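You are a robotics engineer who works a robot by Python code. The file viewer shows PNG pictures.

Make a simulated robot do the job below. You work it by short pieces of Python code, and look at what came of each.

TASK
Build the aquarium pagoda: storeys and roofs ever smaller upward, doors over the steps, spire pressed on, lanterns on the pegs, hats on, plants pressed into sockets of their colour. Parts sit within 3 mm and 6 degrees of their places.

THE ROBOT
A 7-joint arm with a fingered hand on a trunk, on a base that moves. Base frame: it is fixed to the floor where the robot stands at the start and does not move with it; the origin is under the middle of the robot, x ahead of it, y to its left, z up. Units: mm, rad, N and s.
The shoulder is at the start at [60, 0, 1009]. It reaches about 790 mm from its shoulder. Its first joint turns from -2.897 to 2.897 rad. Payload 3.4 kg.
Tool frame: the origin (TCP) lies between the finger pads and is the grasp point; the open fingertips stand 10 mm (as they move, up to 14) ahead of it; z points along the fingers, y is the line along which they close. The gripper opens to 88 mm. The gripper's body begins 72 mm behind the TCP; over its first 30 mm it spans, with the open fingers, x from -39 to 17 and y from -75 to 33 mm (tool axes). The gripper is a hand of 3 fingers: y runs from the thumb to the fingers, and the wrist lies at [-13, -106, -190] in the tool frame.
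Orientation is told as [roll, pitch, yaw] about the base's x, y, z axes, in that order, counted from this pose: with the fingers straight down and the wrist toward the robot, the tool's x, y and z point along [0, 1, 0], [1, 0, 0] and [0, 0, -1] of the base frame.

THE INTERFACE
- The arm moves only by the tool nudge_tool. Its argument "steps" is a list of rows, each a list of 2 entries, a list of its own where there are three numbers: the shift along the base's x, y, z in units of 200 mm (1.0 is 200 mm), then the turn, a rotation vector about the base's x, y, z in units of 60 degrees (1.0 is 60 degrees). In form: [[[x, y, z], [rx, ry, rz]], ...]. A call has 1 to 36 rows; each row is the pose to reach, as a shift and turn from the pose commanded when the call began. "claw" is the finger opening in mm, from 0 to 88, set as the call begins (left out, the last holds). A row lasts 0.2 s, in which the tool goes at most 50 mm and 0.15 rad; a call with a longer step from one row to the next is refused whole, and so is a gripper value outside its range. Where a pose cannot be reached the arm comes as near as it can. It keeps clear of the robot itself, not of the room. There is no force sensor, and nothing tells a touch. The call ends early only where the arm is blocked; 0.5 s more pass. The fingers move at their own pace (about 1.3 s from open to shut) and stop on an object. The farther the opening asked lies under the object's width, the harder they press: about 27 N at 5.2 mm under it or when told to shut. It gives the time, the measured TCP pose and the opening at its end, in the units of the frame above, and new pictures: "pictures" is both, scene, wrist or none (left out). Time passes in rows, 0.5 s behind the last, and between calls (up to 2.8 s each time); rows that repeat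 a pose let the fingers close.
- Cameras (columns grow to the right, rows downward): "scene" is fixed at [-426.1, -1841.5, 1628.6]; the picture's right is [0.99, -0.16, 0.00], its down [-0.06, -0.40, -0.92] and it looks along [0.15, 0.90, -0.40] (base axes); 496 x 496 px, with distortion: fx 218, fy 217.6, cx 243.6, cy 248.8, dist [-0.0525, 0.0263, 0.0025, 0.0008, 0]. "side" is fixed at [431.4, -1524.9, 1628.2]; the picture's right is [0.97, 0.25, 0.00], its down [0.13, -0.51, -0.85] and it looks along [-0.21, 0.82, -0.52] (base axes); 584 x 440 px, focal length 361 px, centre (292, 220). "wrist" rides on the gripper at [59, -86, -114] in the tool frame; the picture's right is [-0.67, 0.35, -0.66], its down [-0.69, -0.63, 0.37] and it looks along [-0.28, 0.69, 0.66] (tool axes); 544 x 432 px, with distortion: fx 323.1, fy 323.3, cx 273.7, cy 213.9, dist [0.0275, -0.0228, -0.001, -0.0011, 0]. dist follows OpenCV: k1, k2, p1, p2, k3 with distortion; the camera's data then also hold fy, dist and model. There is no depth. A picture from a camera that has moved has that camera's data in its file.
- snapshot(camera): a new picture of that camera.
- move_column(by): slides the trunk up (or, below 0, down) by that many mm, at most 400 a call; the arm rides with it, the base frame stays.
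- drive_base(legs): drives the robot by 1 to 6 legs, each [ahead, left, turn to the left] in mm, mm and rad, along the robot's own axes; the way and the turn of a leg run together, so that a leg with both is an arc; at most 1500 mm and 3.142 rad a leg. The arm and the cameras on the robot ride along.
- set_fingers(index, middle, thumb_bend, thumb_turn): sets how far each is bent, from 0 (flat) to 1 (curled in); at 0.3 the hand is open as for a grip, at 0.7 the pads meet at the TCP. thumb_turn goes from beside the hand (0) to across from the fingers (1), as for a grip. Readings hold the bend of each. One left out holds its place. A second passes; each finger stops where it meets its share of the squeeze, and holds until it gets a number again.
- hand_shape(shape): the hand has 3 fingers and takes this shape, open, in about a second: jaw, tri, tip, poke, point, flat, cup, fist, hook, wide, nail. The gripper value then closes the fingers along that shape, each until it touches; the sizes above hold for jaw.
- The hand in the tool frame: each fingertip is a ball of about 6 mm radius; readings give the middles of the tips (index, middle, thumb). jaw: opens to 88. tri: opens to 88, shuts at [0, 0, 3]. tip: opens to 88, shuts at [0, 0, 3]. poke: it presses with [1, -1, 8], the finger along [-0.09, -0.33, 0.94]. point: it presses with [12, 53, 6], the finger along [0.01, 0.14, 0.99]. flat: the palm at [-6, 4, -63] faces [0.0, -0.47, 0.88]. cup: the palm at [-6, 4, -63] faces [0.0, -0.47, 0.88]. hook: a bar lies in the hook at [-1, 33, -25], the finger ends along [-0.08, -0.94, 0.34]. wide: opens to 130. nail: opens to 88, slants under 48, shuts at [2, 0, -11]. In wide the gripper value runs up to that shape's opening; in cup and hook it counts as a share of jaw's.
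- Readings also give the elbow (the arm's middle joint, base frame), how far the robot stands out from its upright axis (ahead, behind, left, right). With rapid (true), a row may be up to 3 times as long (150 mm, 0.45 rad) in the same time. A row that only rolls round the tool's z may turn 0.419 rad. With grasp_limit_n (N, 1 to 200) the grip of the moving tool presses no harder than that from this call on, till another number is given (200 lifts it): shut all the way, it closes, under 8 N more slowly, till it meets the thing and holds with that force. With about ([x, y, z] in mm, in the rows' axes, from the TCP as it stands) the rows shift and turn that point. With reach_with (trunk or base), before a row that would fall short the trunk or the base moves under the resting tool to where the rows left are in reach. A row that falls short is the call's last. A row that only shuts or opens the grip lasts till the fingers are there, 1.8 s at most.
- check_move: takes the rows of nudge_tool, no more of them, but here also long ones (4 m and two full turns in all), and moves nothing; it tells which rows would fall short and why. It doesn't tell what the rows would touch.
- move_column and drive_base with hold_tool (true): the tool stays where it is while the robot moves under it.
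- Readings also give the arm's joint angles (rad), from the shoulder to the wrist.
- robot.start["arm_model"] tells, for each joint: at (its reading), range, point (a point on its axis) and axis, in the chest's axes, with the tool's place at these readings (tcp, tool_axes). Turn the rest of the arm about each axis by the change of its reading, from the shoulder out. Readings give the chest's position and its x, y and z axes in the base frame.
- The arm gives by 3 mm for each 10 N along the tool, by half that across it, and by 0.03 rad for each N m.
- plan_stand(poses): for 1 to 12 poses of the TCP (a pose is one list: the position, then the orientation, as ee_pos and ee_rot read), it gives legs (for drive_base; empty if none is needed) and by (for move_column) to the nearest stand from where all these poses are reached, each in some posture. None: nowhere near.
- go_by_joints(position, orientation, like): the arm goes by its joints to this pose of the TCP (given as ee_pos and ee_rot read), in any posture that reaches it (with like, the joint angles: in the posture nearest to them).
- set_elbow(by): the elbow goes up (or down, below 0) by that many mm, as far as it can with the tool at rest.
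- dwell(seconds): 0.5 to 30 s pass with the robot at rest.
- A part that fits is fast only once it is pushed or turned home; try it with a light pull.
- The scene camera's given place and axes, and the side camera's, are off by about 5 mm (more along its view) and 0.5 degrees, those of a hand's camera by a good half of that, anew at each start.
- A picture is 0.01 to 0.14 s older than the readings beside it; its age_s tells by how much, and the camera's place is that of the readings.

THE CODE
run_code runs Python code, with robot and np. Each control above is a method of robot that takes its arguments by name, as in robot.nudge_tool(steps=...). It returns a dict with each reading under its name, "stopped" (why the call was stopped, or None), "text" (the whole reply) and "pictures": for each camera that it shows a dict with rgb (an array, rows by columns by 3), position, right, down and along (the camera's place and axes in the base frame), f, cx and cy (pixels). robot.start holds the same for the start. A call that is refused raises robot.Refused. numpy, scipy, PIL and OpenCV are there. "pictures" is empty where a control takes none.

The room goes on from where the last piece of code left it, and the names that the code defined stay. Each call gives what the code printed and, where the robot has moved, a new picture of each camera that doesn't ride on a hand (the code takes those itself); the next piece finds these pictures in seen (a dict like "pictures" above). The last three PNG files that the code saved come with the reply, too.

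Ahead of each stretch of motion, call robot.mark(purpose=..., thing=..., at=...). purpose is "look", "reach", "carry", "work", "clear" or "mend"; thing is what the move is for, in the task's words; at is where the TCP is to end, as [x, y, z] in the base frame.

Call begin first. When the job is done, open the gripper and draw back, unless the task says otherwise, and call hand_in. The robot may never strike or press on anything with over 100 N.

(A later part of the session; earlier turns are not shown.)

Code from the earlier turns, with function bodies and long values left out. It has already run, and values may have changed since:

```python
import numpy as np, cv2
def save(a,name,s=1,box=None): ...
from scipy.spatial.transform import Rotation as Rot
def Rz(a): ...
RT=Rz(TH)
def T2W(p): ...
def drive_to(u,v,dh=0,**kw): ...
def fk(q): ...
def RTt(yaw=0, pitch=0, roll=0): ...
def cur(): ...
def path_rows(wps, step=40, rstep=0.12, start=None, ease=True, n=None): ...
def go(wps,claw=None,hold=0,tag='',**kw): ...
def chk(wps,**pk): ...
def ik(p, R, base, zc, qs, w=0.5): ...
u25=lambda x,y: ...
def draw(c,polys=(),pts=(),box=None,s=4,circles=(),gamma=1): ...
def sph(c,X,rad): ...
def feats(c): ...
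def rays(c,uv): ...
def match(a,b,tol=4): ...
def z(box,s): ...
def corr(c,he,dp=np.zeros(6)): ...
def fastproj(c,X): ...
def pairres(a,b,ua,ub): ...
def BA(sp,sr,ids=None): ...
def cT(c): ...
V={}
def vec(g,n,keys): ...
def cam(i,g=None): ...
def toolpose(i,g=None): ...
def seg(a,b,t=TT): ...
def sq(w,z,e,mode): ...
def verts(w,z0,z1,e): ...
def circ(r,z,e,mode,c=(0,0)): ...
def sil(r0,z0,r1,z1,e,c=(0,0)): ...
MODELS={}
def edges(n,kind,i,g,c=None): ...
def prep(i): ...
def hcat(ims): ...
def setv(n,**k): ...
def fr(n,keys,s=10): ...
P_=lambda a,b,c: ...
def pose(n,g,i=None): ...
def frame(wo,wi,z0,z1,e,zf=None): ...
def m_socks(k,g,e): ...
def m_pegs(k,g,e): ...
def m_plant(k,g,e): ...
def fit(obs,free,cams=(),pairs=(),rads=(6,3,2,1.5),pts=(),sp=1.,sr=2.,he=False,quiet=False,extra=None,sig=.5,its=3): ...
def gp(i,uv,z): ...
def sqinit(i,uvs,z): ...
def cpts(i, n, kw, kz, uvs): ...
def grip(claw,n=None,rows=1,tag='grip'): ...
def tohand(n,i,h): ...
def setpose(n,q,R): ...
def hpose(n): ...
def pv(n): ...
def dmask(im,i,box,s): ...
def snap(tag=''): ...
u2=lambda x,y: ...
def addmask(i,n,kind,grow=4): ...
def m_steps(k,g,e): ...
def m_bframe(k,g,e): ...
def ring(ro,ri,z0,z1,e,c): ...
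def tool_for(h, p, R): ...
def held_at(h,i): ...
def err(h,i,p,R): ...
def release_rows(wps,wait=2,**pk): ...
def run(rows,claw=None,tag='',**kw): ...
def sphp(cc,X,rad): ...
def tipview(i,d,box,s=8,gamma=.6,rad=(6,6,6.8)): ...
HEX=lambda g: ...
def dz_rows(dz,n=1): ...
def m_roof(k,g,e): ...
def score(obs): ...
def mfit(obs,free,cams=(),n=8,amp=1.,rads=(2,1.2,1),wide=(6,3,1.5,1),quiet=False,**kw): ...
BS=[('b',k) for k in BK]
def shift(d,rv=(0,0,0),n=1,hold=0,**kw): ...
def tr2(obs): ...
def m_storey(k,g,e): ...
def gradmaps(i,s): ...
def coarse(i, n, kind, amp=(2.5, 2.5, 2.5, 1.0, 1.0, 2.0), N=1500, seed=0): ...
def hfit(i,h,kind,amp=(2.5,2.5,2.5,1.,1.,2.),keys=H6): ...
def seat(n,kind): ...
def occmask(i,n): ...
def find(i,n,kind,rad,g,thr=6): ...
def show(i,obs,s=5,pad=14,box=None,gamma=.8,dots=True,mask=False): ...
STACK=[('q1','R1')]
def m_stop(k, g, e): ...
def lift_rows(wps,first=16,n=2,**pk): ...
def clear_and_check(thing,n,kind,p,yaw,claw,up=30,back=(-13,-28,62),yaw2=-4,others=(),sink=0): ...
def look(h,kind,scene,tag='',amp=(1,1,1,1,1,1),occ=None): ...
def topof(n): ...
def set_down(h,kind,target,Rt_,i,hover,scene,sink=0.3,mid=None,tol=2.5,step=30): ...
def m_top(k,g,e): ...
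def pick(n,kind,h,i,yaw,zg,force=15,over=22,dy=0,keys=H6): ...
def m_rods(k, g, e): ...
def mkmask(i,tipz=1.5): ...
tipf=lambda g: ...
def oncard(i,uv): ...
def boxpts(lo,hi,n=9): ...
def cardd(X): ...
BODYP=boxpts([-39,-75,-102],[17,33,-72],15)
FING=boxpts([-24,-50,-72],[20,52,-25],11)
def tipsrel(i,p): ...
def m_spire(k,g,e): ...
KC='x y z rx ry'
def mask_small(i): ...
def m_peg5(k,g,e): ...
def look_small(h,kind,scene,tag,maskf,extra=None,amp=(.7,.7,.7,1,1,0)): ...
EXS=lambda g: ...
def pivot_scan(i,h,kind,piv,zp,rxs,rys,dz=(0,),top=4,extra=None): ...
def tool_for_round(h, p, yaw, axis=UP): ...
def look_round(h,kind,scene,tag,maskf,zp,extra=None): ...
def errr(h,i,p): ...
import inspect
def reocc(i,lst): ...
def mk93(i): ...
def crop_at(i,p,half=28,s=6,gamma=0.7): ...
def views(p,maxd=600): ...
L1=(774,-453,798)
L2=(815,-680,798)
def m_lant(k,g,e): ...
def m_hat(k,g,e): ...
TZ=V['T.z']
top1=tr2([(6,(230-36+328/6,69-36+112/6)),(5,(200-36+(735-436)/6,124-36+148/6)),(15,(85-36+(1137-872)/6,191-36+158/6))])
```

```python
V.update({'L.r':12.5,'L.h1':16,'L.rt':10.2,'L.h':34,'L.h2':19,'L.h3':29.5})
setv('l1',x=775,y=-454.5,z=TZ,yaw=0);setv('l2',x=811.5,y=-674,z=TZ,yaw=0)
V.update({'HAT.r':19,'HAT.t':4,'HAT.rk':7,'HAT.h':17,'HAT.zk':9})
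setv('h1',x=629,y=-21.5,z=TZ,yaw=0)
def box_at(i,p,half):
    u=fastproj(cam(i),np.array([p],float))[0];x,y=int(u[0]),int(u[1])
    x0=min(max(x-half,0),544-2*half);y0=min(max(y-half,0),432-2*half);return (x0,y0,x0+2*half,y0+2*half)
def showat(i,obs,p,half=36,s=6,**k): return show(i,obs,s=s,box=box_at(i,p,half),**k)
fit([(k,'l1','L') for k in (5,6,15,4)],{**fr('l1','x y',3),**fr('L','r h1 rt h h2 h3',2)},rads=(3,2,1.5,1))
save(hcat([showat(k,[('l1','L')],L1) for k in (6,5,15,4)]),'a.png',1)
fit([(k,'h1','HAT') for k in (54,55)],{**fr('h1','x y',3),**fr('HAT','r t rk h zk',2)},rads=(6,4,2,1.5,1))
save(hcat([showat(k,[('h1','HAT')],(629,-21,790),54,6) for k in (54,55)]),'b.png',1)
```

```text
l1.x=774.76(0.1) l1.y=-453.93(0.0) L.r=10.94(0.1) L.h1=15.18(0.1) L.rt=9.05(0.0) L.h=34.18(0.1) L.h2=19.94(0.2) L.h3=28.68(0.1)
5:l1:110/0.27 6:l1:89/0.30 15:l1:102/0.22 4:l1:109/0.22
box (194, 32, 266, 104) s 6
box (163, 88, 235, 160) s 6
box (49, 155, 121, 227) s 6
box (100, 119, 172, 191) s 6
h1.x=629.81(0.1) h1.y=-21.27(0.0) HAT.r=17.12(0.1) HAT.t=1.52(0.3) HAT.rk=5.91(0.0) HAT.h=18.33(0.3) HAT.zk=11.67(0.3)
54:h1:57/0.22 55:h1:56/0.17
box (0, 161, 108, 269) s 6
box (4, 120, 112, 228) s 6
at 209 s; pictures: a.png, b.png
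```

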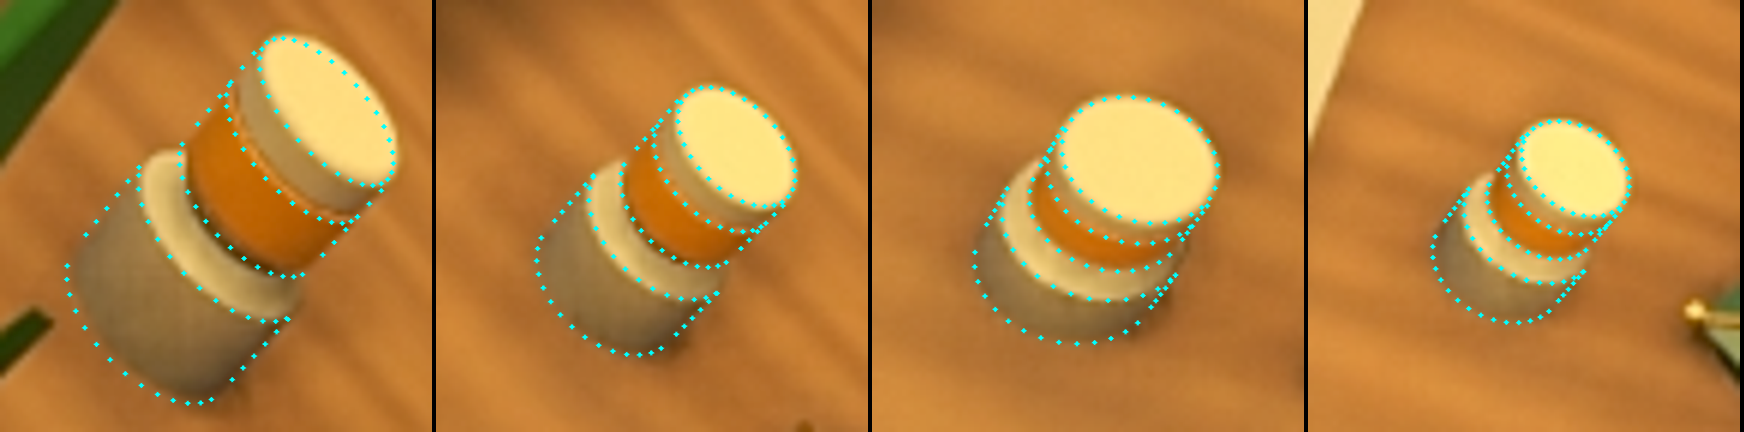

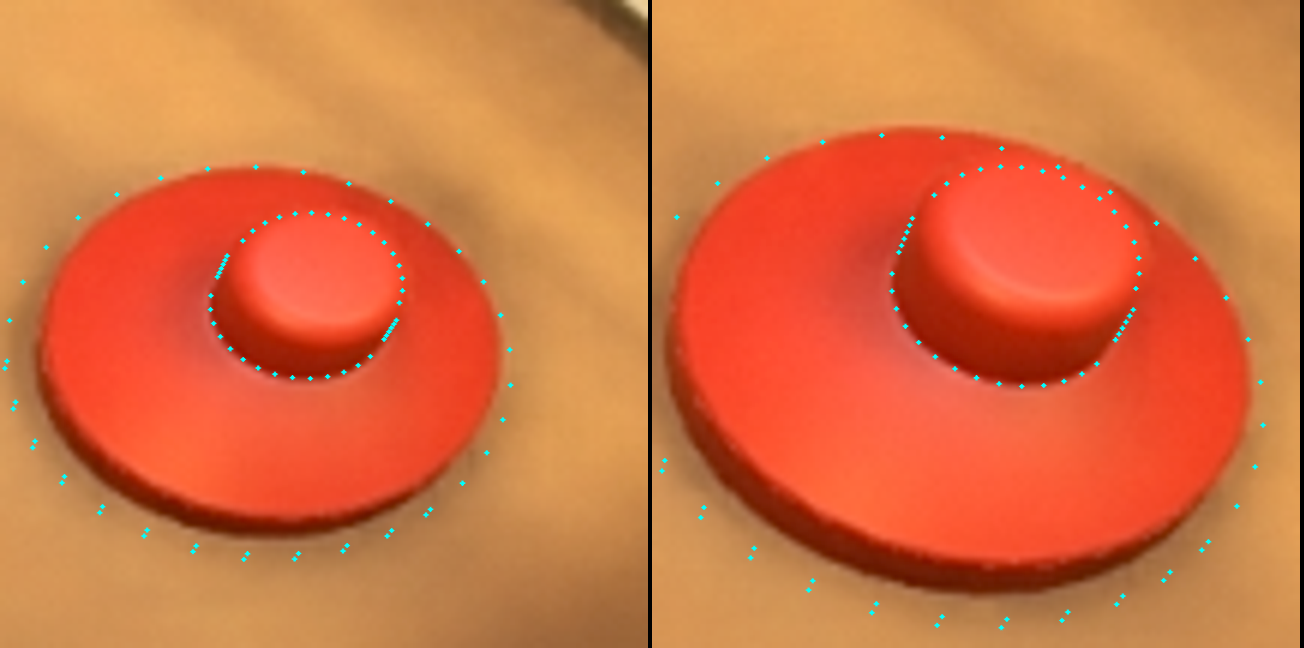

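```python
def m_hat(k,g,e):
    r,t,rk,h,zk,z0=[g['HAT.'+s] for s in 'r t rk h zk z0'.split()]
    return circ(r,z0,e,'front')+circ(r,t,e,'all')+circ(rk,zk,e,'front')+sil(rk,zk,rk,h-1,e)+circ(rk-.4,h-.4,e,'back')
MODELS['HAT']=m_hat
V.update({'HAT.r':15.5,'HAT.t':6,'HAT.z0':3,'HAT.rk':5.9,'HAT.h':18.3,'HAT.zk':11.7})
fit([(k,'h1','HAT') for k in (54,55)],{**fr('h1','x y',3),**fr('HAT','r t rk h zk z0',3)},cams=[55],rads=(4,2,1.5,1))
save(hcat([showat(k,[('h1','HAT')],(629,-21,790),54,6) for k in (54,55)]),'b.png',1)
fit([(k,'l1','L') for k in (5,6,15,4)],{**fr('l1','x y',3),**fr('L','r h1 rt h h2 h3',2)},cams=[4,5,6,15],rads=(2,1.5,1))
save(hcat([showat(k,[('l1','L')],L1) for k in (6,5,15,4)]),'a.png',1)
save(hcat([crop_at(k,(629,-21,790),24,9) for k in (14,2)]+[crop_at(k,(705,-440,790),24,9) for k in (15,19)]),'c.png',1)
```

```text
h1.x=629.63(0.6) h1.y=-21.40(0.2) HAT.r=15.22(0.1) HAT.t=5.89(1.4) HAT.rk=5.93(0.1) HAT.h=18.55(1.3) HAT.zk=11.84(1.4) HAT.z0=0.45(1.4)
54:h1:80/0.11 55:h1:78/0.11
box (0, 161, 108, 269) s 6
box (4, 119, 112, 227) s 6
l1.x=774.91(0.7) l1.y=-453.59(0.6) L.r=10.84(0.1) L.h1=14.76(0.1) L.rt=9.09(0.0) L.h=34.00(0.2) L.h2=20.53(0.2) L.h3=28.43(0.2)
5:l1:110/0.16 6:l1:107/0.17 15:l1:100/0.13 4:l1:110/0.15
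box (195, 32, 267, 104) s 6
box (164, 88, 236, 160) s 6
box (49, 155, 121, 227) s 6
box (100, 119, 172, 191) s 6
at 209 s; pictures: b.png, a.png, c.png
```

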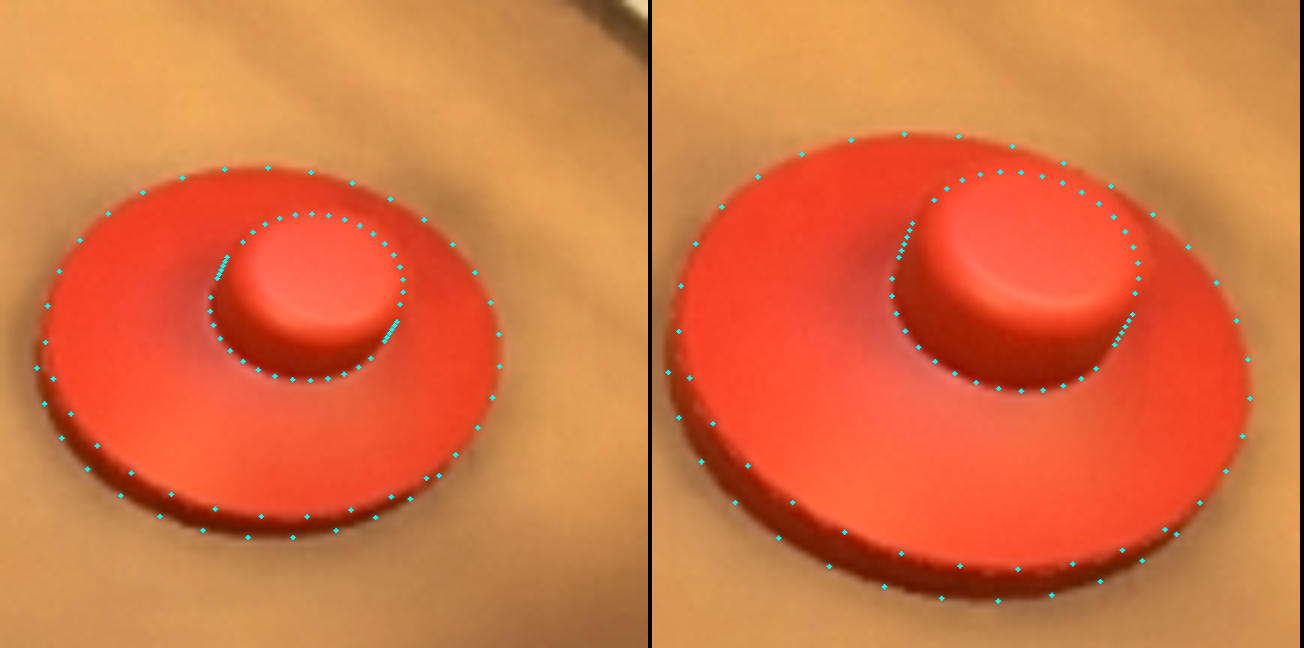

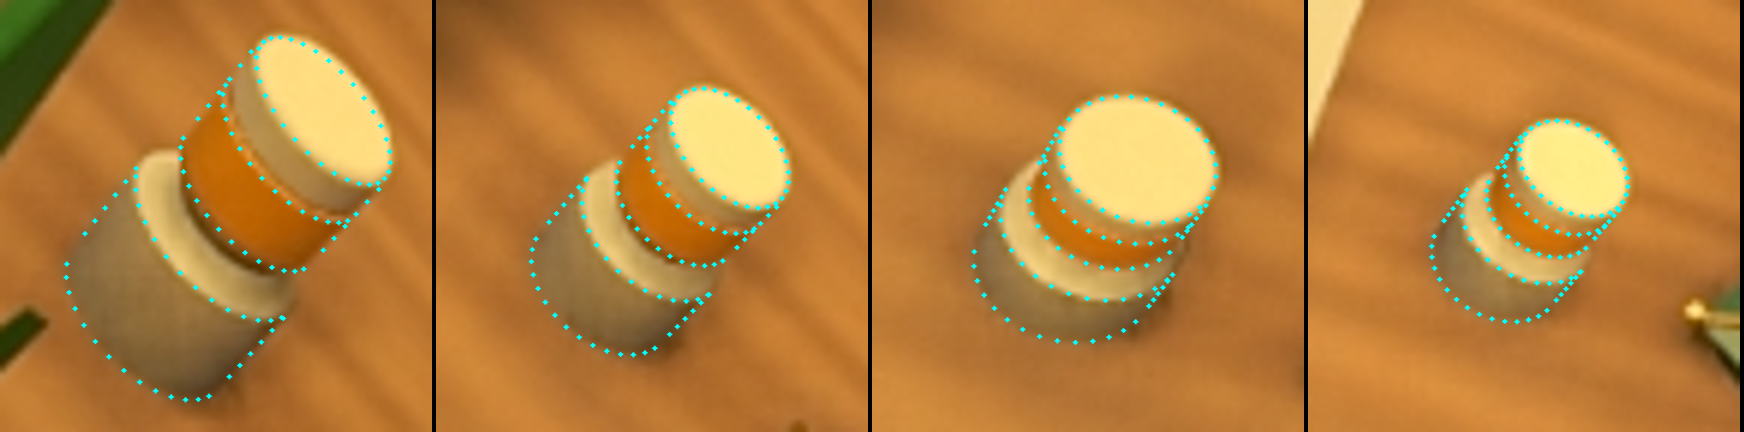

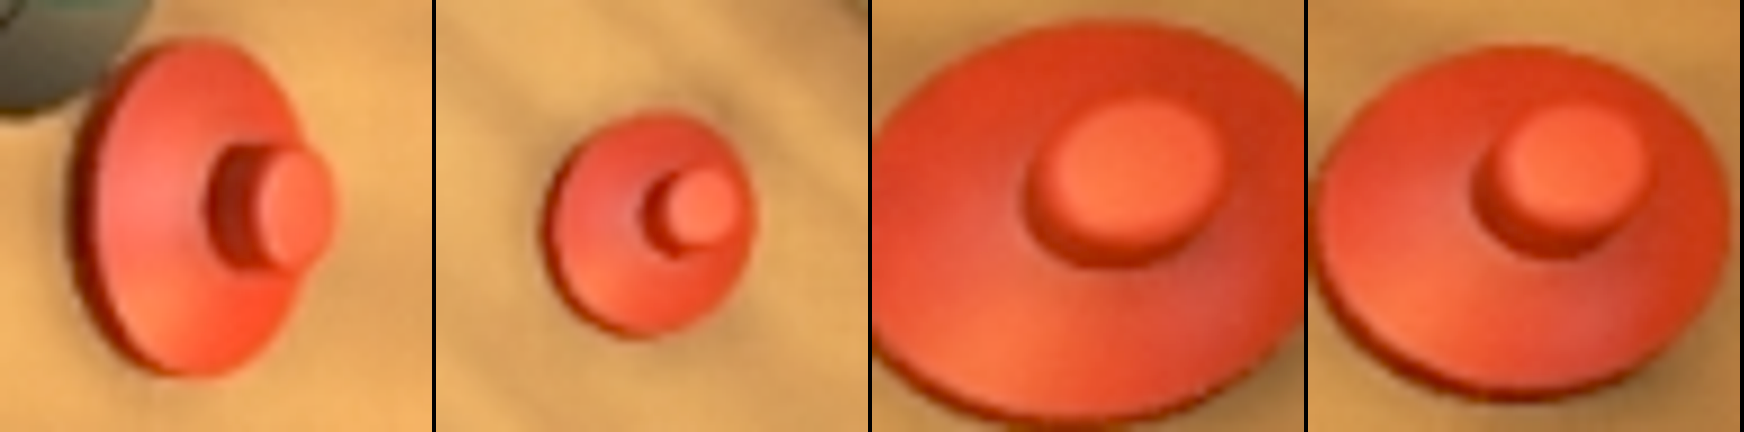

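```python
save(hcat([crop_at(41,(641,-169,820),100,3),crop_at(40,(641,-169,820),100,3),crop_at(27,(710,-649,820),100,3)]),'a.png',1)
save(hcat([crop_at(5,(637,-442,835),100,3),crop_at(40,(638,-337,830),100,3),crop_at(3,(638,-390,830),75,4)]),'b.png',1)
am=robot.start['arm_model'];print(am)
```

```text
{'at': [-1.23936, 0.13509, -0.18029, 1.47707, -0.56426, 1.23918, 1.17234], 'range': [[-2.86234, 2.86234], [-1.46608, 2.05949], [-2.56563, 2.56563], [0.03491, 2.56563], [-2.86234, 2.86234], [-2.00713, 2.00713], [-3.00197, 3.00197]], 'point': [[60.5, -0.9, -153.2], [60.6, -1.1, 0.3], [64.1, 8.8, 77.7], [88.9, 61.4, 253.8], [137.4, 149.6, 284.2], [240.7, 333.7, 276.1], [282.8, 333.7, 220.1]], 'axis': [[-0.0006, 0.0011, -1.0], [-0.9455, 0.3255, 0.0009], [0.0444, 0.1263, 0.991], [-0.8724, 0.4883, -0.0231], [0.4888, 0.8715, -0.0386], [-0.7364, 0.3885, -0.5539], [0.6014, 0.0008, -0.799]], 'slides': [False, False, False, False, False, False, False], 'tcp': [346.5, 346.5, 86.2], 'tool_axes': [[0.0, 1.0, 0.0011], [1.0, 0.0, -0.0006], [-0.0006, 0.0011, -1.0]]}
at 209 s; pictures: a.png, b.png
```

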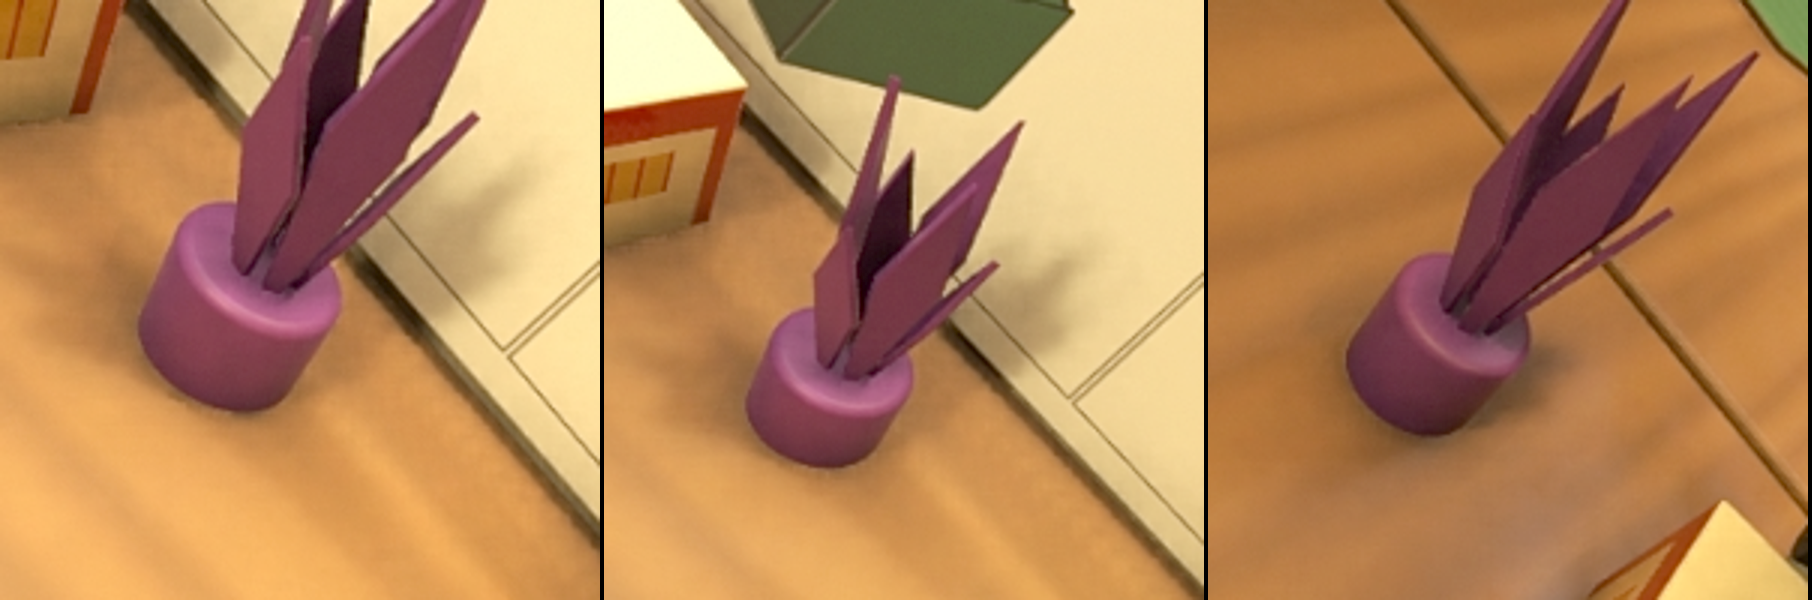

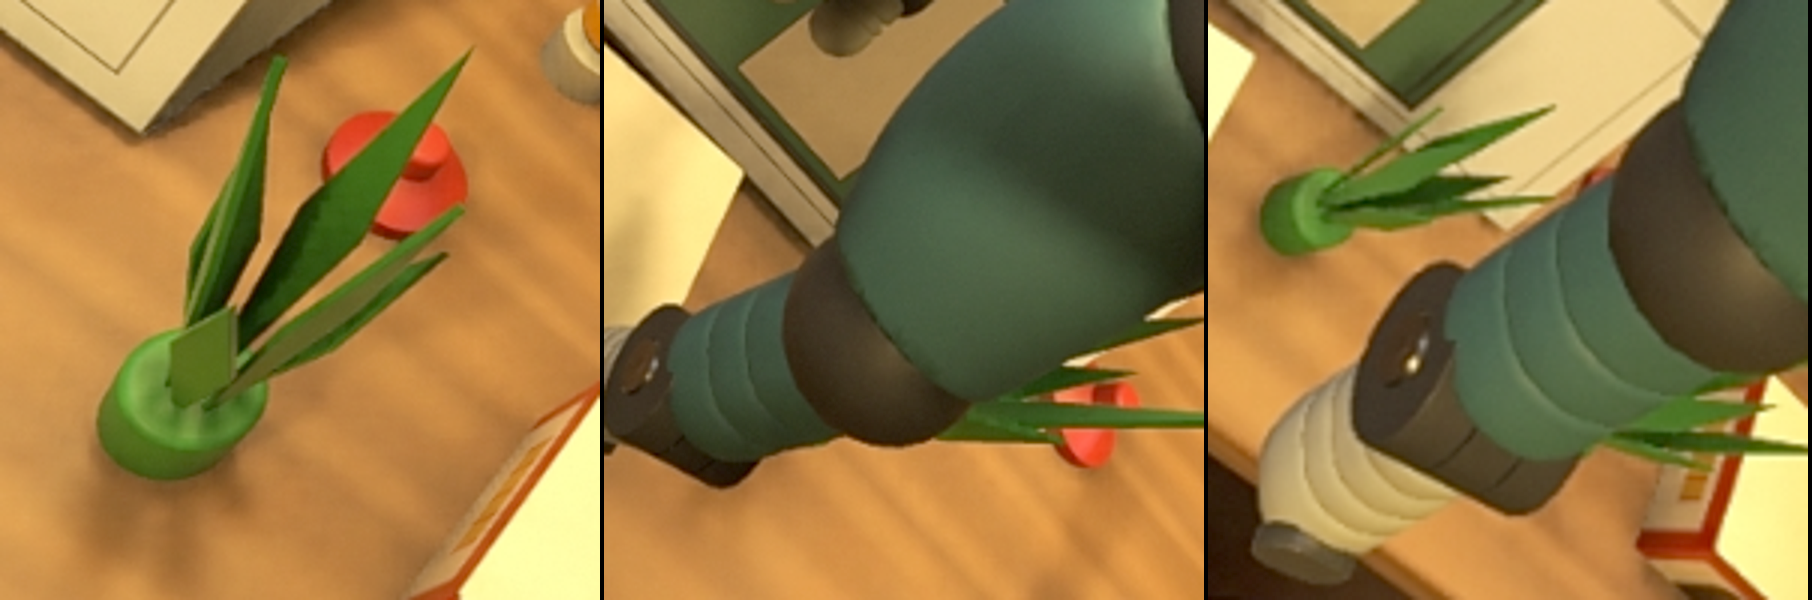

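```python
def dbox(X,lo,hi):
    d=np.maximum(np.array(lo)-X,X-np.array(hi));return np.linalg.norm(np.maximum(d,0),axis=1)+np.minimum(d.max(1),0)
def dcap(X,a,b,r):
    a=np.array(a,float);b=np.array(b,float);t=np.clip((X-a)@(b-a)/max((b-a)@(b-a),1e-9),0,1);return np.linalg.norm(X-a-t[:,None]*(b-a),axis=1)-r
def handparts(X,gap):
    yb=gap/2+6;yk=.6*yb+24
    D={}
    D['idx']=np.min([dcap(X,(5,yb,3),(7,yb+6,-9),7),dcap(X,(7,yb+6,-9),(10,yk,-24),9),dcap(X,(10,yk,-24),(10,24,-62),10)],0)
    D['mid']=np.min([dcap(X,(-9,yb,3),(-11,yb+6,-9),7),dcap(X,(-11,yb+6,-9),(-14,yk,-24),9),dcap(X,(-14,yk,-24),(-14,24,-62),10)],0)
    D['thb']=np.min([dcap(X,(0,-yb,3),(0,-.75*yb-14,-14),8),dcap(X,(0,-.75*yb-14,-14),(0,-34,-45),11),dcap(X,(0,-34,-45),(0,-32,-90),14)],0)
    D['body']=np.minimum(dbox(X,(-39,-75,-102),(17,33,-72)),dbox(X,(-30,-5,-75),(17,33,-58)))
    D['rear']=dcap(X,(-13,-68,-139),(-13,-106,-190),45)
    D['cam']=dcap(X,(59,-86,-114),(64,-99,-127),24)
    return D
def pagpts():
    P=[];t=np.linspace(-1,1,41)
    for k in range(5):
        q,Rq=pose('q%d'%(k+1),V);w=51-3*k;L=[]
        for dz,ww in((0,w),(3,w),(9,w*.8),(15,w*.6)):
            for a in range(4): L.append(np.c_[np.full(41,ww),t*ww,np.full(41,dz)]@Rz(a*np.pi/2).T)
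        for a in range(4): L.append(np.array([[w+3.6,w+3.6,5],[w+3,w+3,8],[w+2,w+2,3]])@Rz(a*np.pi/2).T)
        ws=37-3*k
        for dz in(-10,-20,-30):
            for a in range(4): L.append(np.c_[np.full(41,ws),t*ws,np.full(41,dz)][::2]@Rz(a*np.pi/2).T)
        P.append(q+np.vstack(L)@Rq.T)
    P.append(np.c_[np.full(12,729.8),np.full(12,409),np.linspace(1048,1094,12)])
    return np.vstack(P)
PAG=pagpts()
def bloc(x,y,z=0):
    q,Rq=pose('b',V);return q+Rq@np.array([x,y,z],float)
def clear(p,R,gap,X):
    D=handparts((X-p)@R,gap);m={k:v.min() for k,v in D.items()};k=min(m,key=m.get);return m[k],k
def scan(p,gap,X,leans,yaws=range(-180,180,15)):
    for ln in leans:
        print('lean %3d:'%ln,' '.join('%4d%s'%(round(c[0]),c[1][0]) for c in [clear(p,RTt(y,0,ln),gap,X) for y in yaws]))
print('yaw      ',' '.join('%4d '%y for y in range(-180,180,15)))
for nm,p in(('lant L',bloc(-76.4,52.05,29)),('lant R',bloc(-76.4,-52.05,29)),('hat L',bloc(-76.4,52.05,34+15)),('hat R',bloc(-76.4,-52.05,34+15))):
    print(nm,p);scan(p,28 if nm[0]=='l' else 22,PAG,(-20,-10,0,5,10,15,20))
print(RTt(0,0,10)@[0,0,-1], RTt(0,0,10)@[1,0,0])
```

```text
yaw       -180  -165  -150  -135  -120  -105   -90   -75   -60   -45   -30   -15     0    15    30    45    60    75    90   105   120   135   150   165 
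lant L [655.5 467.8 828.6]
lean -20:  -44r  -43r  -24r   -8c   -4b   -7i   -8i   -7b  -10i   -8i   -8m   -8m   -5m   -6m   -3m    2m    7m   12m   16t   -1r  -25r  -44r  -43r  -38r
lean -10:  -42r  -23c  -20c   -2c    1b   -1b   -3i   -8i   -8i   -9i   -7i   -8m   -9m   -7m   -3b    2m    5b    7b   -3r  -23r  -41r  -43r  -38r  -42r
lean   0:  -21c  -22c  -10c    7b    8b    8b    7i    0i   -5i   -8i   -9i   -6m  -10m  -10m   -5m   -3b   -3b   -9r  -28r  -44r  -44r  -35r  -44r  -36r
lean   5:  -19c  -17c   -1c    9t   13b   13b    9i    2i   -2i   -6i   -9i   -9i  -10m   -8m   -7m   -2b   -3b  -22r  -42r  -43r  -36r  -43r  -44r  -24r
lean  10:  -19c  -13c    4t   10t   14t   16i    9i    3i   -2i   -4i   -7i   -9i  -10m   -7m   -9m   -6b  -14r  -36r  -42r  -44r  -39r  -44r  -34r  -11r
lean  15:  -21c   -7c    5t   10t   14t   17i   10i    4i   -1i   -4i   -5i   -8i  -10i   -7b  -10b  -12b  -26r  -43r  -43r  -43r  -42r  -43r  -22r   -9c
lean  20:  -19c    0t    5t   10t   14t   17i   11i    5i    0i   -3i   -5i   -8m   -9i   -8i  -11b  -11b  -33r  -43r  -45r  -44r  -43r  -39r  -11r  -16c
lant R [647.6 364.  828.6]
lean -20:   -7t  -23r  -44r  -44r  -42r  -44r  -43r  -23r   -5b   -8i   -6b   -9i   -9m   -7m   -5m   -3m    1m    6m   11m   16t   12t    7t    2t   -3t
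lean -10:  -28r  -43r  -40r  -41r  -44r  -36r  -20c  -15c   -5c   -4i   -8i   -9i   -7i  -10m   -8m   -4m   -2m    3m    7b    6b    5b    1b   -3b  -10r
lean   0:  -45r  -35r  -42r  -44r  -33r  -21c  -17c  -16c    4b   -1i   -7i   -9i   -8i   -5m  -10m  -10m   -6m   -4b   -4b   -4b   -4b   -4b  -16r  -34r
lean   5:  -43r  -39r  -44r  -39r  -21r  -23c  -13c   -5c    7i    1i   -3i   -9i   -8i   -6i   -6m   -7m  -10m   -5m   -3b   -1b   -1b   -8r  -26r  -44r
lean  10:  -43r  -43r  -44r  -33r  -15c  -23c  -12c    5c    7i    2i   -3i   -6i   -9i   -7i   -6m   -9m   -6m  -10m   -7b   -4b   -4b  -16r  -37r  -44r
lean  15:  -40r  -44r  -44r  -25r  -19c  -17c   -7c   13i    8i    2i   -3i   -6i   -7i   -9i   -6i   -8m   -7m   -8b  -13b  -10b  -10b  -24r  -42r  -44r
lean  20:  -43r  -43r  -39r  -14r  -22c  -18c    3c   13i    8i    3i   -3i   -6i   -5i   -8i   -9i   -8m   -8m   -7b  -12b  -11b  -11b  -32r  -44r  -42r
hat L [655.5 467.8 848.6]
lean -20:  -45r  -44r  -25r  -16c  -15b  -14b  -15b  -15b  -14b   -9i   -9m   -7m   -7m    1b    3m    4m    8m   12m   15b   -1b  -20r  -36r  -44r  -37r
lean -10:  -41r  -21r  -13b   -8b   -4b   -2b   -2b   -7i   -8b   -9b   -7m   -9m   -8m   -5b   -6b   -1b    3b    5b   -2r  -25r  -44r  -43r  -41r  -44r
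lean   0:  -16r  -21c  -11c    7b   11b   13b    6i   -2i   -8i   -8i   -9i   -9m   -6m   -8m  -10b  -14b  -11b   -9b  -31r  -41r  -43r  -38r  -43r  -36r
lean   5:  -15c  -20c   -4c    8t   13t   17t    9i    1i   -6i   -9i   -7i   -9m   -6m  -10b  -12b  -14b  -14b  -20r  -43r  -44r  -39r  -45r  -44r  -22r
lean  10:  -19c  -21c    3c    8t   12t   16t   11i    3i   -4i   -9i   -8i   -9m   -6m  -12b  -15b  -15b  -15b  -32r  -43r  -44r  -39r  -44r  -35r  -11r
lean  15:  -22c  -11c    4t    8t   12t   16t   13i    5i   -2i   -7i   -9i   -9i   -7m  -14b  -15b  -15b  -25r  -43r  -42r  -39r  -42r  -45r  -24r  -12c
lean  20:  -23c   -1c    4t    8t   12t   16t   15i    7i    0i   -6i   -9i   -7i   -7m  -13b  -15b  -15b  -37r  -44r  -44r  -44r  -43r  -35r  -11b  -17c
hat R [647.6 364.  848.6]
lean -20:   -6b  -23r  -41r  -44r  -39r  -44r  -36r  -18r  -15b  -15b  -13b   -7b  -10i   -7m  -10m   -6m    0m    8m   15m   14t   10t    6t    2t   -1b
lean -10:  -26r  -42r  -43r  -44r  -44r  -44r  -19r   -3b   -5b   -9b  -10b   -6b   -9i   -9m   -7m   -9m   -4m    1b    4b    4b    2b   -2b   -7b  -11b
lean   0:  -44r  -39r  -44r  -43r  -39r  -20c  -19c   -9c    7i    3i   -2i  -10i   -8i   -9i   -8m  -11b  -14b  -11b  -10b  -10b  -12b  -14b  -15r  -31r
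lean   5:  -43r  -40r  -44r  -44r  -24r  -21c  -23c   -6c    7i    3i   -1i   -7i   -7i   -9i  -10m  -11b  -14b  -13b  -14b  -14b  -13b  -14b  -26r  -44r
lean  10:  -41r  -42r  -44r  -33r  -16c  -22c  -22c    3c    7i    3i    1i   -5i   -7i   -9i   -8m  -11b  -14b  -15b  -15b  -15b  -15b  -18r  -37r  -44r
lean  15:  -36r  -45r  -37r  -19r  -22c  -23c  -11c   11i    7i    3i    2i   -2i   -9i   -9i   -7i  -11b  -15b  -15b  -15b  -15b  -15b  -27r  -44r  -44r
lean  20:  -44r  -43r  -37r  -12r  -21c  -20c    1c   11i    7i    4i    2i    0i   -8i   -8i   -9i   -9m  -12b  -15b  -15b  -15b  -15b  -36r  -44r  -44r
[ 0.  -0.2  1. ] [0.  1.  0.2]
at 209 s; pictures: none, as the robot has not moved
```

```python
def handparts(X,gap):
    yb=gap/2+6;yk=.6*yb+24
    D={}
    D['idx']=np.min([dcap(X,(5,yb,3),(7,yb+6,-9),7),dcap(X,(7,yb+6,-9),(10,yk,-24),9),dcap(X,(10,yk,-24),(10,24,-62),10)],0)
    D['mid']=np.min([dcap(X,(-9,yb,3),(-11,yb+6,-9),7),dcap(X,(-11,yb+6,-9),(-14,yk,-24),9),dcap(X,(-14,yk,-24),(-14,24,-62),10)],0)
    D['thb']=np.min([dcap(X,(0,-yb,3),(0,-.75*yb-14,-14),8),dcap(X,(0,-.75*yb-14,-14),(0,-34,-45),11),dcap(X,(0,-34,-45),(0,-32,-90),14)],0)
    D['body']=np.minimum(dbox(X,(-39,-75,-102),(17,33,-72)),dbox(X,(-30,-5,-75),(17,33,-58)))
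    D['rear']=dcap(X,(-13,-68,-139),(-13,-106,-190),45)
    D['cam']=dcap(X,(61,-91,-119),(64,-99,-127),29)
    return D
def conepts(c,prof,n=16):
    a=np.linspace(0,2*np.pi,n,endpoint=False);out=[]
    zs=np.arange(prof[0][0],prof[-1][0]+.1,4.)
    for zz in zs:
        r=np.interp(zz,[p[0] for p in prof],[p[1] for p in prof]);out.append(np.c_[r*np.cos(a),r*np.sin(a),np.full(n,zz)])
    return np.array(c)+np.vstack(out)
GREEN=[(28,7),(60,12),(116,16)];PURP=[(28,8),(45,12),(80,13)]
LANT=[(0,11),(33,11),(34,15.3),(40,15),(52,6)]
print('own leaves vs hand (gap 22, tcp 17 above the pot foot)')
for nm,pr in(('green',GREEN),('purple',PURP)):
    print(nm,[(ln,)+tuple(np.round(clear(np.array([0,0,17.]),RTt(0,0,ln),22,conepts((0,0,0),pr))[0:1],0))+(clear(np.array([0,0,17.]),RTt(0,0,ln),22,conepts((0,0,0),pr))[1],) for ln in(-60,-50,-40,-30,-20,0,10,20,25,30,35,40,50)])
g=np.stack(np.meshgrid(np.arange(600,900,8.),np.arange(230,600,8.)),-1).reshape(-1,2)
FLOOR=np.c_[g,np.where(np.hypot(g[:,0]-728,g[:,1]-410)<115,799.6,781.6)]
OB=np.vstack([PAG,conepts(bloc(-76.4,52),LANT),conepts(bloc(-76.4,-52),LANT)])
print('yaw      ',' '.join('%4d '%y for y in range(-180,180,15)))
for nm,p,ex in(('green L',bloc(32,88.8,17),[]),('green R',bloc(32,-88.8,17),[]),('purple L',bloc(-26,88.8,17),[conepts(bloc(32,88.8),GREEN)]),('purple R',bloc(-26,-88.8,17),[conepts(bloc(32,-88.8),GREEN)])):
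    print(nm,p);scan(p,32,np.vstack([OB]+ex),(-55,-40,-20,0,20,30,40,50))
```

```text
own leaves vs hand (gap 22, tcp 17 above the pot foot)
green [(-60, np.float64(5.0), 'mid'), (-50, np.float64(6.0), 'mid'), (-40, np.float64(1.0), 'body'), (-30, np.float64(-9.0), 'body'), (-20, np.float64(-15.0), 'body'), (0, np.float64(-15.0), 'body'), (10, np.float64(-14.0), 'body'), (20, np.float64(-6.0), 'body'), (25, np.float64(-3.0), 'body'), (30, np.float64(1.0), 'body'), (35, np.float64(6.0), 'body'), (40, np.float64(7.0), 'idx'), (50, np.float64(7.0), 'idx')]
purple [(-60, np.float64(4.0), 'mid'), (-50, np.float64(5.0), 'mid'), (-40, np.float64(1.0), 'body'), (-30, np.float64(-3.0), 'body'), (-20, np.float64(-5.0), 'body'), (0, np.float64(-5.0), 'body'), (10, np.float64(-6.0), 'body'), (20, np.float64(-5.0), 'body'), (25, np.float64(-2.0), 'body'), (30, np.float64(1.0), 'body'), (35, np.float64(6.0), 'idx'), (40, np.float64(6.0), 'idx'), (50, np.float64(6.0), 'idx')]
yaw       -180  -165  -150  -135  -120  -105   -90   -75   -60   -45   -30   -15     0    15    30    45    60    75    90   105   120   135   150   165 
green L [766.3 496.3 816.6]
lean -55:  -15b  -15b  -12b   -7i   -8i   -5m   -4m   -6m    2m    9m   15m   20m   25m   25t   20t    8b   -6b  -14b  -15b  -30r  -44r  -39r  -30r  -14b
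lean -40:  -15b  -15b  -14b   -8i   -4i  -10i   -3m   -3m   -2m    5m   12m   18m   25m   25t   17b    2r  -19r  -29r  -43r  -45r  -44r  -41r  -32r  -15b
lean -20:   -4b   -4b   -7i   -8i   -9i   -8i  -10i   -4m   -3m   -2m    6m   14m   22m    8r  -11r  -29r  -41r  -44r  -39r  -42r  -44r  -21r  -13t   -6b
lean   0:   16i    7i    0i   -3i   -6i   -6i   -6m   -7m   -7m   -7m   -2m    0r  -21r  -43r  -42r  -44r  -39r  -44r  -38r  -27c  -25c  -13c    9b   17b
lean  20:   23i   16i    8i    2i   -2i   -5m   -9m   -9b  -10b  -14b  -26r  -35r  -39r  -44r  -42r  -44r  -32r  -13t  -22c  -13c    1c    8t   16t   24t
lean  30:   25i   18i   11i    4i   -1i   -4m   -9m  -13b  -15b  -15b  -26r  -38r  -45r  -43r  -44r  -42r  -16r  -21c  -13c   -3t    4t   11t   18t   26t
lean  40:   26i   20i   13i    6i    0i   -3i   -9m  -12b  -15b  -15b  -15b  -29r  -44r  -44r  -44r  -31r  -19c  -16c   -7t   -1t    6t   13t   21t   28t
lean  50:   26i   22i   15i    8i    1i   -4i   -7m  -11b  -15b  -15b  -15b  -29r  -43r  -37r  -35r  -23c  -25c   -9t   -7t    1t    8t   15t   23t   27t
green R [752.9 319.2 816.6]
lean -55:   26m   25t   20t   12t    6t   -1t   -9t  -10t  -15b  -31r  -40r  -43r  -30r  -15b  -15b  -15b  -15b   -9i   -3m    0m    5m   11m   17m   21m
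lean -40:   26m   24t   16t    9t    2t   -5t   -7t   -8t  -33r  -43r  -44r  -42r  -43r  -31r  -19r  -15b  -15b   -9i   -6i   -1m    3m    8m   14m   21m
lean -20:   24m   20t   12t    4t   -1t   -5r  -21r  -44r  -44r  -39r  -45r  -42r  -30r   -9r   -9i   -8i   -9i   -8i   -7i   -4m   -1m    3m    9m   17m
lean   0:    1b    1b   -6r  -16r  -33r  -45r  -39r  -43r  -42r  -42r  -26c  -23c   -9c    1c   -3i   -5i   -6i   -8m   -6m   -7m   -7m   -4m    0b    2b
lean  20:  -14b  -14b  -30r  -43r  -44r  -43r  -40r  -37r  -22r  -26c  -14c  -11c    9c   14i    5i   -3i   -3i   -4i   -9m   -7m   -7b   -9m  -14b  -13b
lean  30:  -15b  -22r  -41r  -44r  -42r  -42r  -35r  -26r  -28c  -14c  -11c    8c   23i   16i    8i    0i   -5i   -4i   -7m   -6m   -8b  -10b  -15b  -15b
lean  40:  -15b  -25r  -44r  -44r  -44r  -30r  -15b  -27c  -15c  -13c    7c   28t   25i   18i   11i    3i   -5i   -3i   -5i   -9m   -5m  -11b  -15b  -15b
lean  50:  -15b  -31r  -35r  -39r  -37r  -21r  -27c  -19c  -13c    4c   23t   28t   26i   20i   14i    6i   -2i   -7i   -6i   -6i   -9m   -7m  -11b  -15b
purple L [708.5 500.7 816.6]
lean -55:  -28r  -15b  -15b  -15b  -15b  -15b  -15b  -15b  -12b   -6i   -1m    1m    7m   16m   11t    4t   -6t  -13t  -13t  -10t  -27c  -30r  -38r  -44r
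lean -40:  -43r  -28r  -18r  -15b  -15b  -15b  -14b  -15b  -14b   -6i   -2i    1m    3m   10m    9t    3t   -2t   -4t   -6t  -10r  -35r  -43r  -44r  -40r
lean -20:  -28r  -15b  -15b  -14b  -10b   -8i   -8i   -8b   -9b   -4b   -1i    3i    1m    3m    6t    4t    1r   -8r  -23r  -43r  -43r  -38r  -43r  -40r
lean   0:  -15b  -13b   -4i   -3i   -6i   -6i   -6m   -7m   -7m   -4m    0b    1i    1b   -1m   -8r  -18r  -36r  -44r  -38r  -43r  -44r  -44r  -24r  -21c
lean  20:   -1b    4i    1i   -2i   -5m   -8m   -9m   -7m   -9b  -10b  -14b  -13b  -13b  -15r  -31r  -44r  -44r  -41r  -38r  -36r  -22r  -24c  -15b  -13b
lean  30:   10t    7i    1i   -1i   -5m   -7m   -9m   -6m  -10b  -13b  -15b  -15b  -15b  -25r  -41r  -44r  -42r  -40r  -33r  -23r  -26c  -15b  -13b   -2b
lean  40:   12t    9i    2i    0i   -4m   -9m   -9m   -7b   -9m  -13b  -15b  -15b  -15b  -27r  -43r  -44r  -43r  -28r  -15b  -26c  -15b  -13t   -6t    5t
lean  50:   13t   13i    4i   -1i   -3i   -8m   -8m   -9m   -8b   -9m  -11b  -15b  -15b  -33r  -36r  -38r  -33r  -20c  -24c  -18c  -12t  -13t   -3t    8t
purple R [695.1 323.6 816.6]
lean -55:   11t    4b   -9t  -14b  -15b  -15b  -15b  -28r  -43r  -40r  -32r  -27c  -15b  -14b  -15b   -8b   -9i   -8i   -9i   -4i   -1m    1m    9m   16m
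lean -40:   -1b  -12b  -15b  -14b  -16r  -26r  -43r  -43r  -44r  -42r  -35r  -15b  -15b  -15b  -14b  -10b   -7b   -9i   -7i   -6i   -1m    1m    5m   12m
lean -20:  -15b  -15b  -15b  -27r  -38r  -43r  -41r  -43r  -44r  -24r  -10r   -8t   -4b   -4b   -7i   -8i   -8i   -8i   -8i   -5i   -3i   -1m   -1b  -12b
lean   0:  -20r  -41r  -40r  -44r  -39r  -43r  -40r  -27c  -25c  -16c    2i    1i    4m   -1m   -1b   -6b   -6i   -6i   -6m   -7m   -7b  -15b  -15b  -15b
lean  20:  -38r  -43r  -42r  -45r  -35r  -14r  -19c  -14c   -1c    5t    9i    3i    2i   -1m   -3m  -10b  -15b  -14b  -15b  -15b  -15b  -15b  -23r  -35r
lean  30:  -43r  -43r  -44r  -45r  -19r  -18c  -15c   -1c    2t    6t   11t    5i    1i    1m   -4m  -10b  -15b  -15b  -15b  -15b  -15b  -15b  -24r  -35r
lean  40:  -44r  -44r  -44r  -34r  -16c  -17c   -5t   -4t    1t    6t   12t    8i    2i    1i   -4m  -10m  -14b  -15b  -15b  -15b  -15b  -15b  -15b  -27r
lean  50:  -44r  -36r  -35r  -23c  -25c   -9c  -11t   -8t    0t    7t   14t   11i    3i    0i   -4m  -10m  -12b  -14b  -15b  -15b  -15b  -15b  -15b  -26r
at 209 s; pictures: none, as the robot has not moved
```

```python
def rows2poses(rows,start=None):
    p0,Rc=start if start is not None else cur()
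    return [(p0+RT.T@np.array(a)*200,Rot.from_rotvec(RT.T@np.array(b)*np.radians(60)).as_matrix()@Rc) for a,b in rows]
def pathclear(rows,gap,X,start=None,sub=3):
    P=[start if start is not None else cur()]+rows2poses(rows,start);out=[]
    for (a,Ra),(b,Rb) in zip(P[:-1],P[1:]):
        w=Rot.from_matrix(Rb@Ra.T).as_rotvec()
        out.append(min(clear(a+(b-a)*t,Rot.from_rotvec(w*t).as_matrix()@Ra,gap,X) for t in np.arange(1,sub+1)/sub))
    print('clearance',' '.join('%.0f%s'%(c,k[0]) for c,k in out));return min(out)
p,R=cur()
wp=[(p+[0,0,22],R),(p+[-4,0,52],RTt(-5,0,0)),(np.array([665,400,1112.]),RTt(-8,0,3)),(np.array([615,380,1050.]),RTt(-12,0,5)),(np.array([612,372,975.]),RTt(-15,0,5))]
rows=path_rows(wp);pathclear(rows,34,PAG);print(len(rows));chk(wp);
```

```text
clearance 15i 11i 11i 33i 47m 31i 22i 24i
8
every row is in reach
fingertips at the last pose, as now bent (base frame): [[679.0, 260.0, 968.0], [675.0, 247.0, 966.0], [660.0, 264.0, 968.0]]
at 209 s; pictures: scene, side
```

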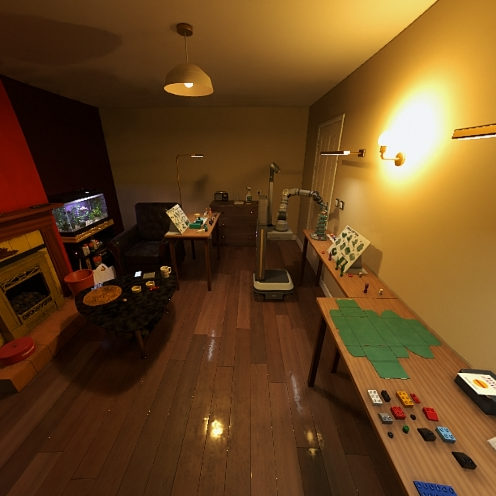

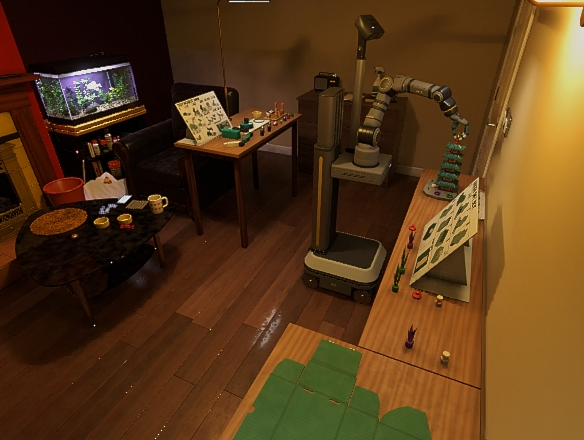

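```python
robot.mark(purpose='clear',thing='spire',at=T2W([612,372,975]).tolist())
shift((0,0,5.5),n=2)
p,R=cur()
rows=release_rows([(p+[0,0,20],R),(p+[-3,0,50],RTt(-5,0,0))],wait=2,step=25)
r=run(rows,claw=36)
c=snap('spire done');i=c['i']
save(draw(c,s=2),'a.png',1)
```

```text
t 210.1 tcpT [ 727.4  411.4 1065.9] rpyT(deg) [-2.8 -0.9 -3.8] gap 10.2 baseT [235.8 451.7] -0.1 q [-1.405, 0.539, -1.902, 1.805, 0.834, 0.946, -0.627] elbowT [ 349.   569.5 1236.8] chest z 1006.7
t 212.7 tcpT [ 725.4  411.8 1113.9] rpyT(deg) [-0.1  0.1 -5. ] gap 35.7 baseT [235.8 451.7] -0.1 q [-1.346, 0.508, -1.92, 1.634, 0.785, 1.114, -0.524] elbowT [ 350.4  553.3 1240.5] chest z 1006.8
pic 94
at 213 s; pictures: scene, side, a.png
```

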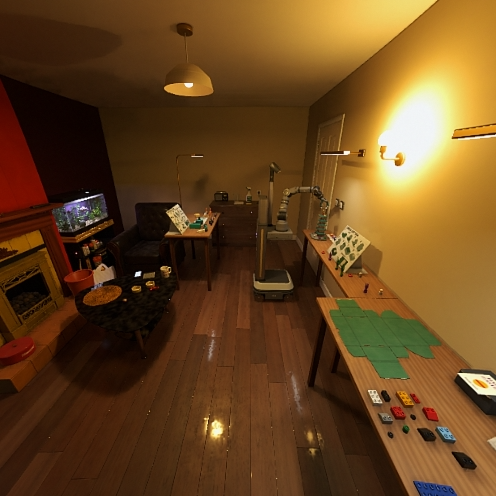

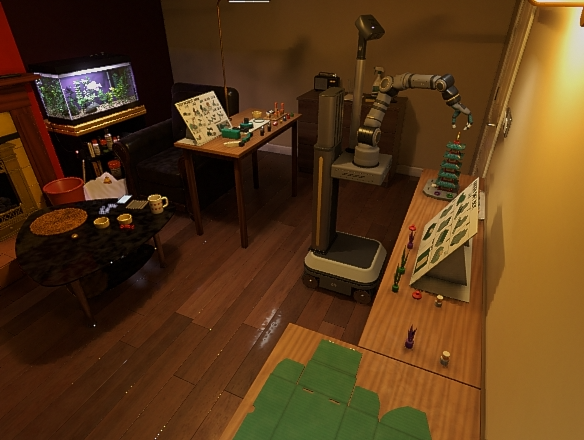

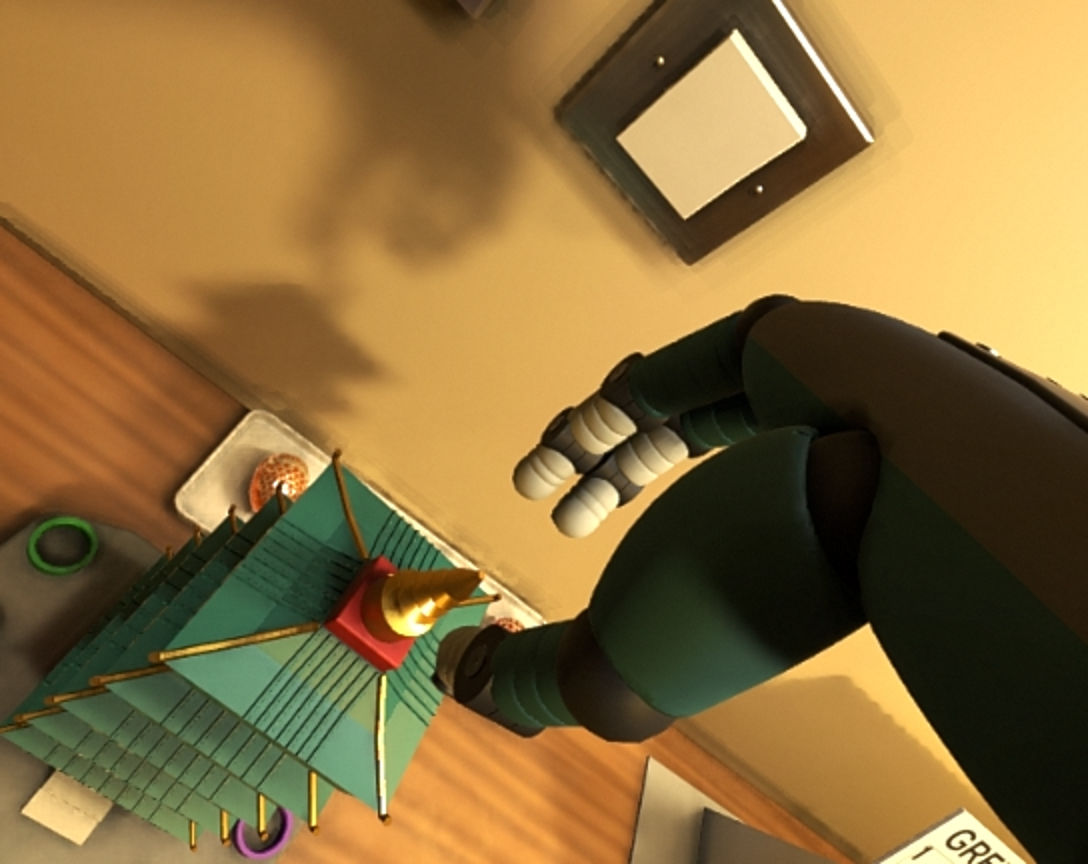

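```python
i=94;mkmask(i)
setv('sp3',x=729.8,y=409,z=1048,yaw=0,rx=0.3,ry=0.5)
reocc(i,[('sp3','SP')]+STACK)
print(BS)
mfit([(i,n,k) for n,k in BS]+[(i,'q1','R1'),(i,'q4','R4'),(i,'q3','R3'),(i,'q2','R2'),(i,'q5','R5'),(i,'q5','R5x')],fr('q5','x y yaw',2),cams=[i],n=6)
fit([(i,'sp3','SP')],fr('sp3',KC,1),rads=(1.5,1.2,1))
q,Rq=pose('q5',V);print(q+Rq@[0,0,25.25])
save(show(i,[('sp3','SP'),('q5','R5x'),('q5','R5')],s=8,box=(150,255,270,355)),'a.png',1)
save(show(i,BS+[('q5','R5x'),('q5','R5'),('q4','R4'),('q3','R3'),('q2','R2'),('q1','R1')],s=4,box=(0,200,270,432)),'b.png',1)
```

```text
[('b', 'B'), ('b', 'B_s'), ('b', 'B_p'), ('b', 'B_t')]
scores [216 334 173 334 180 293 147 160] q5.x=729.42 q5.y=409.42 q5.yaw=-5.57 c94.x=1.31 c94.y=0.30 c94.z=-0.52 c94.a=-5.00 c94.b=3.70 c94.c=-0.49
sp3.x=729.89(0.3) sp3.y=409.34(0.2) sp3.z=1047.84(0.7) sp3.rx=0.17(0.3) sp3.ry=0.39(0.3)
94:sp3:84/0.15
[ 729.6  409.3 1047.9]
box (150, 255, 270, 355) s 8
box (0, 200, 270, 432) s 4
at 213 s; pictures: a.png, b.png
```

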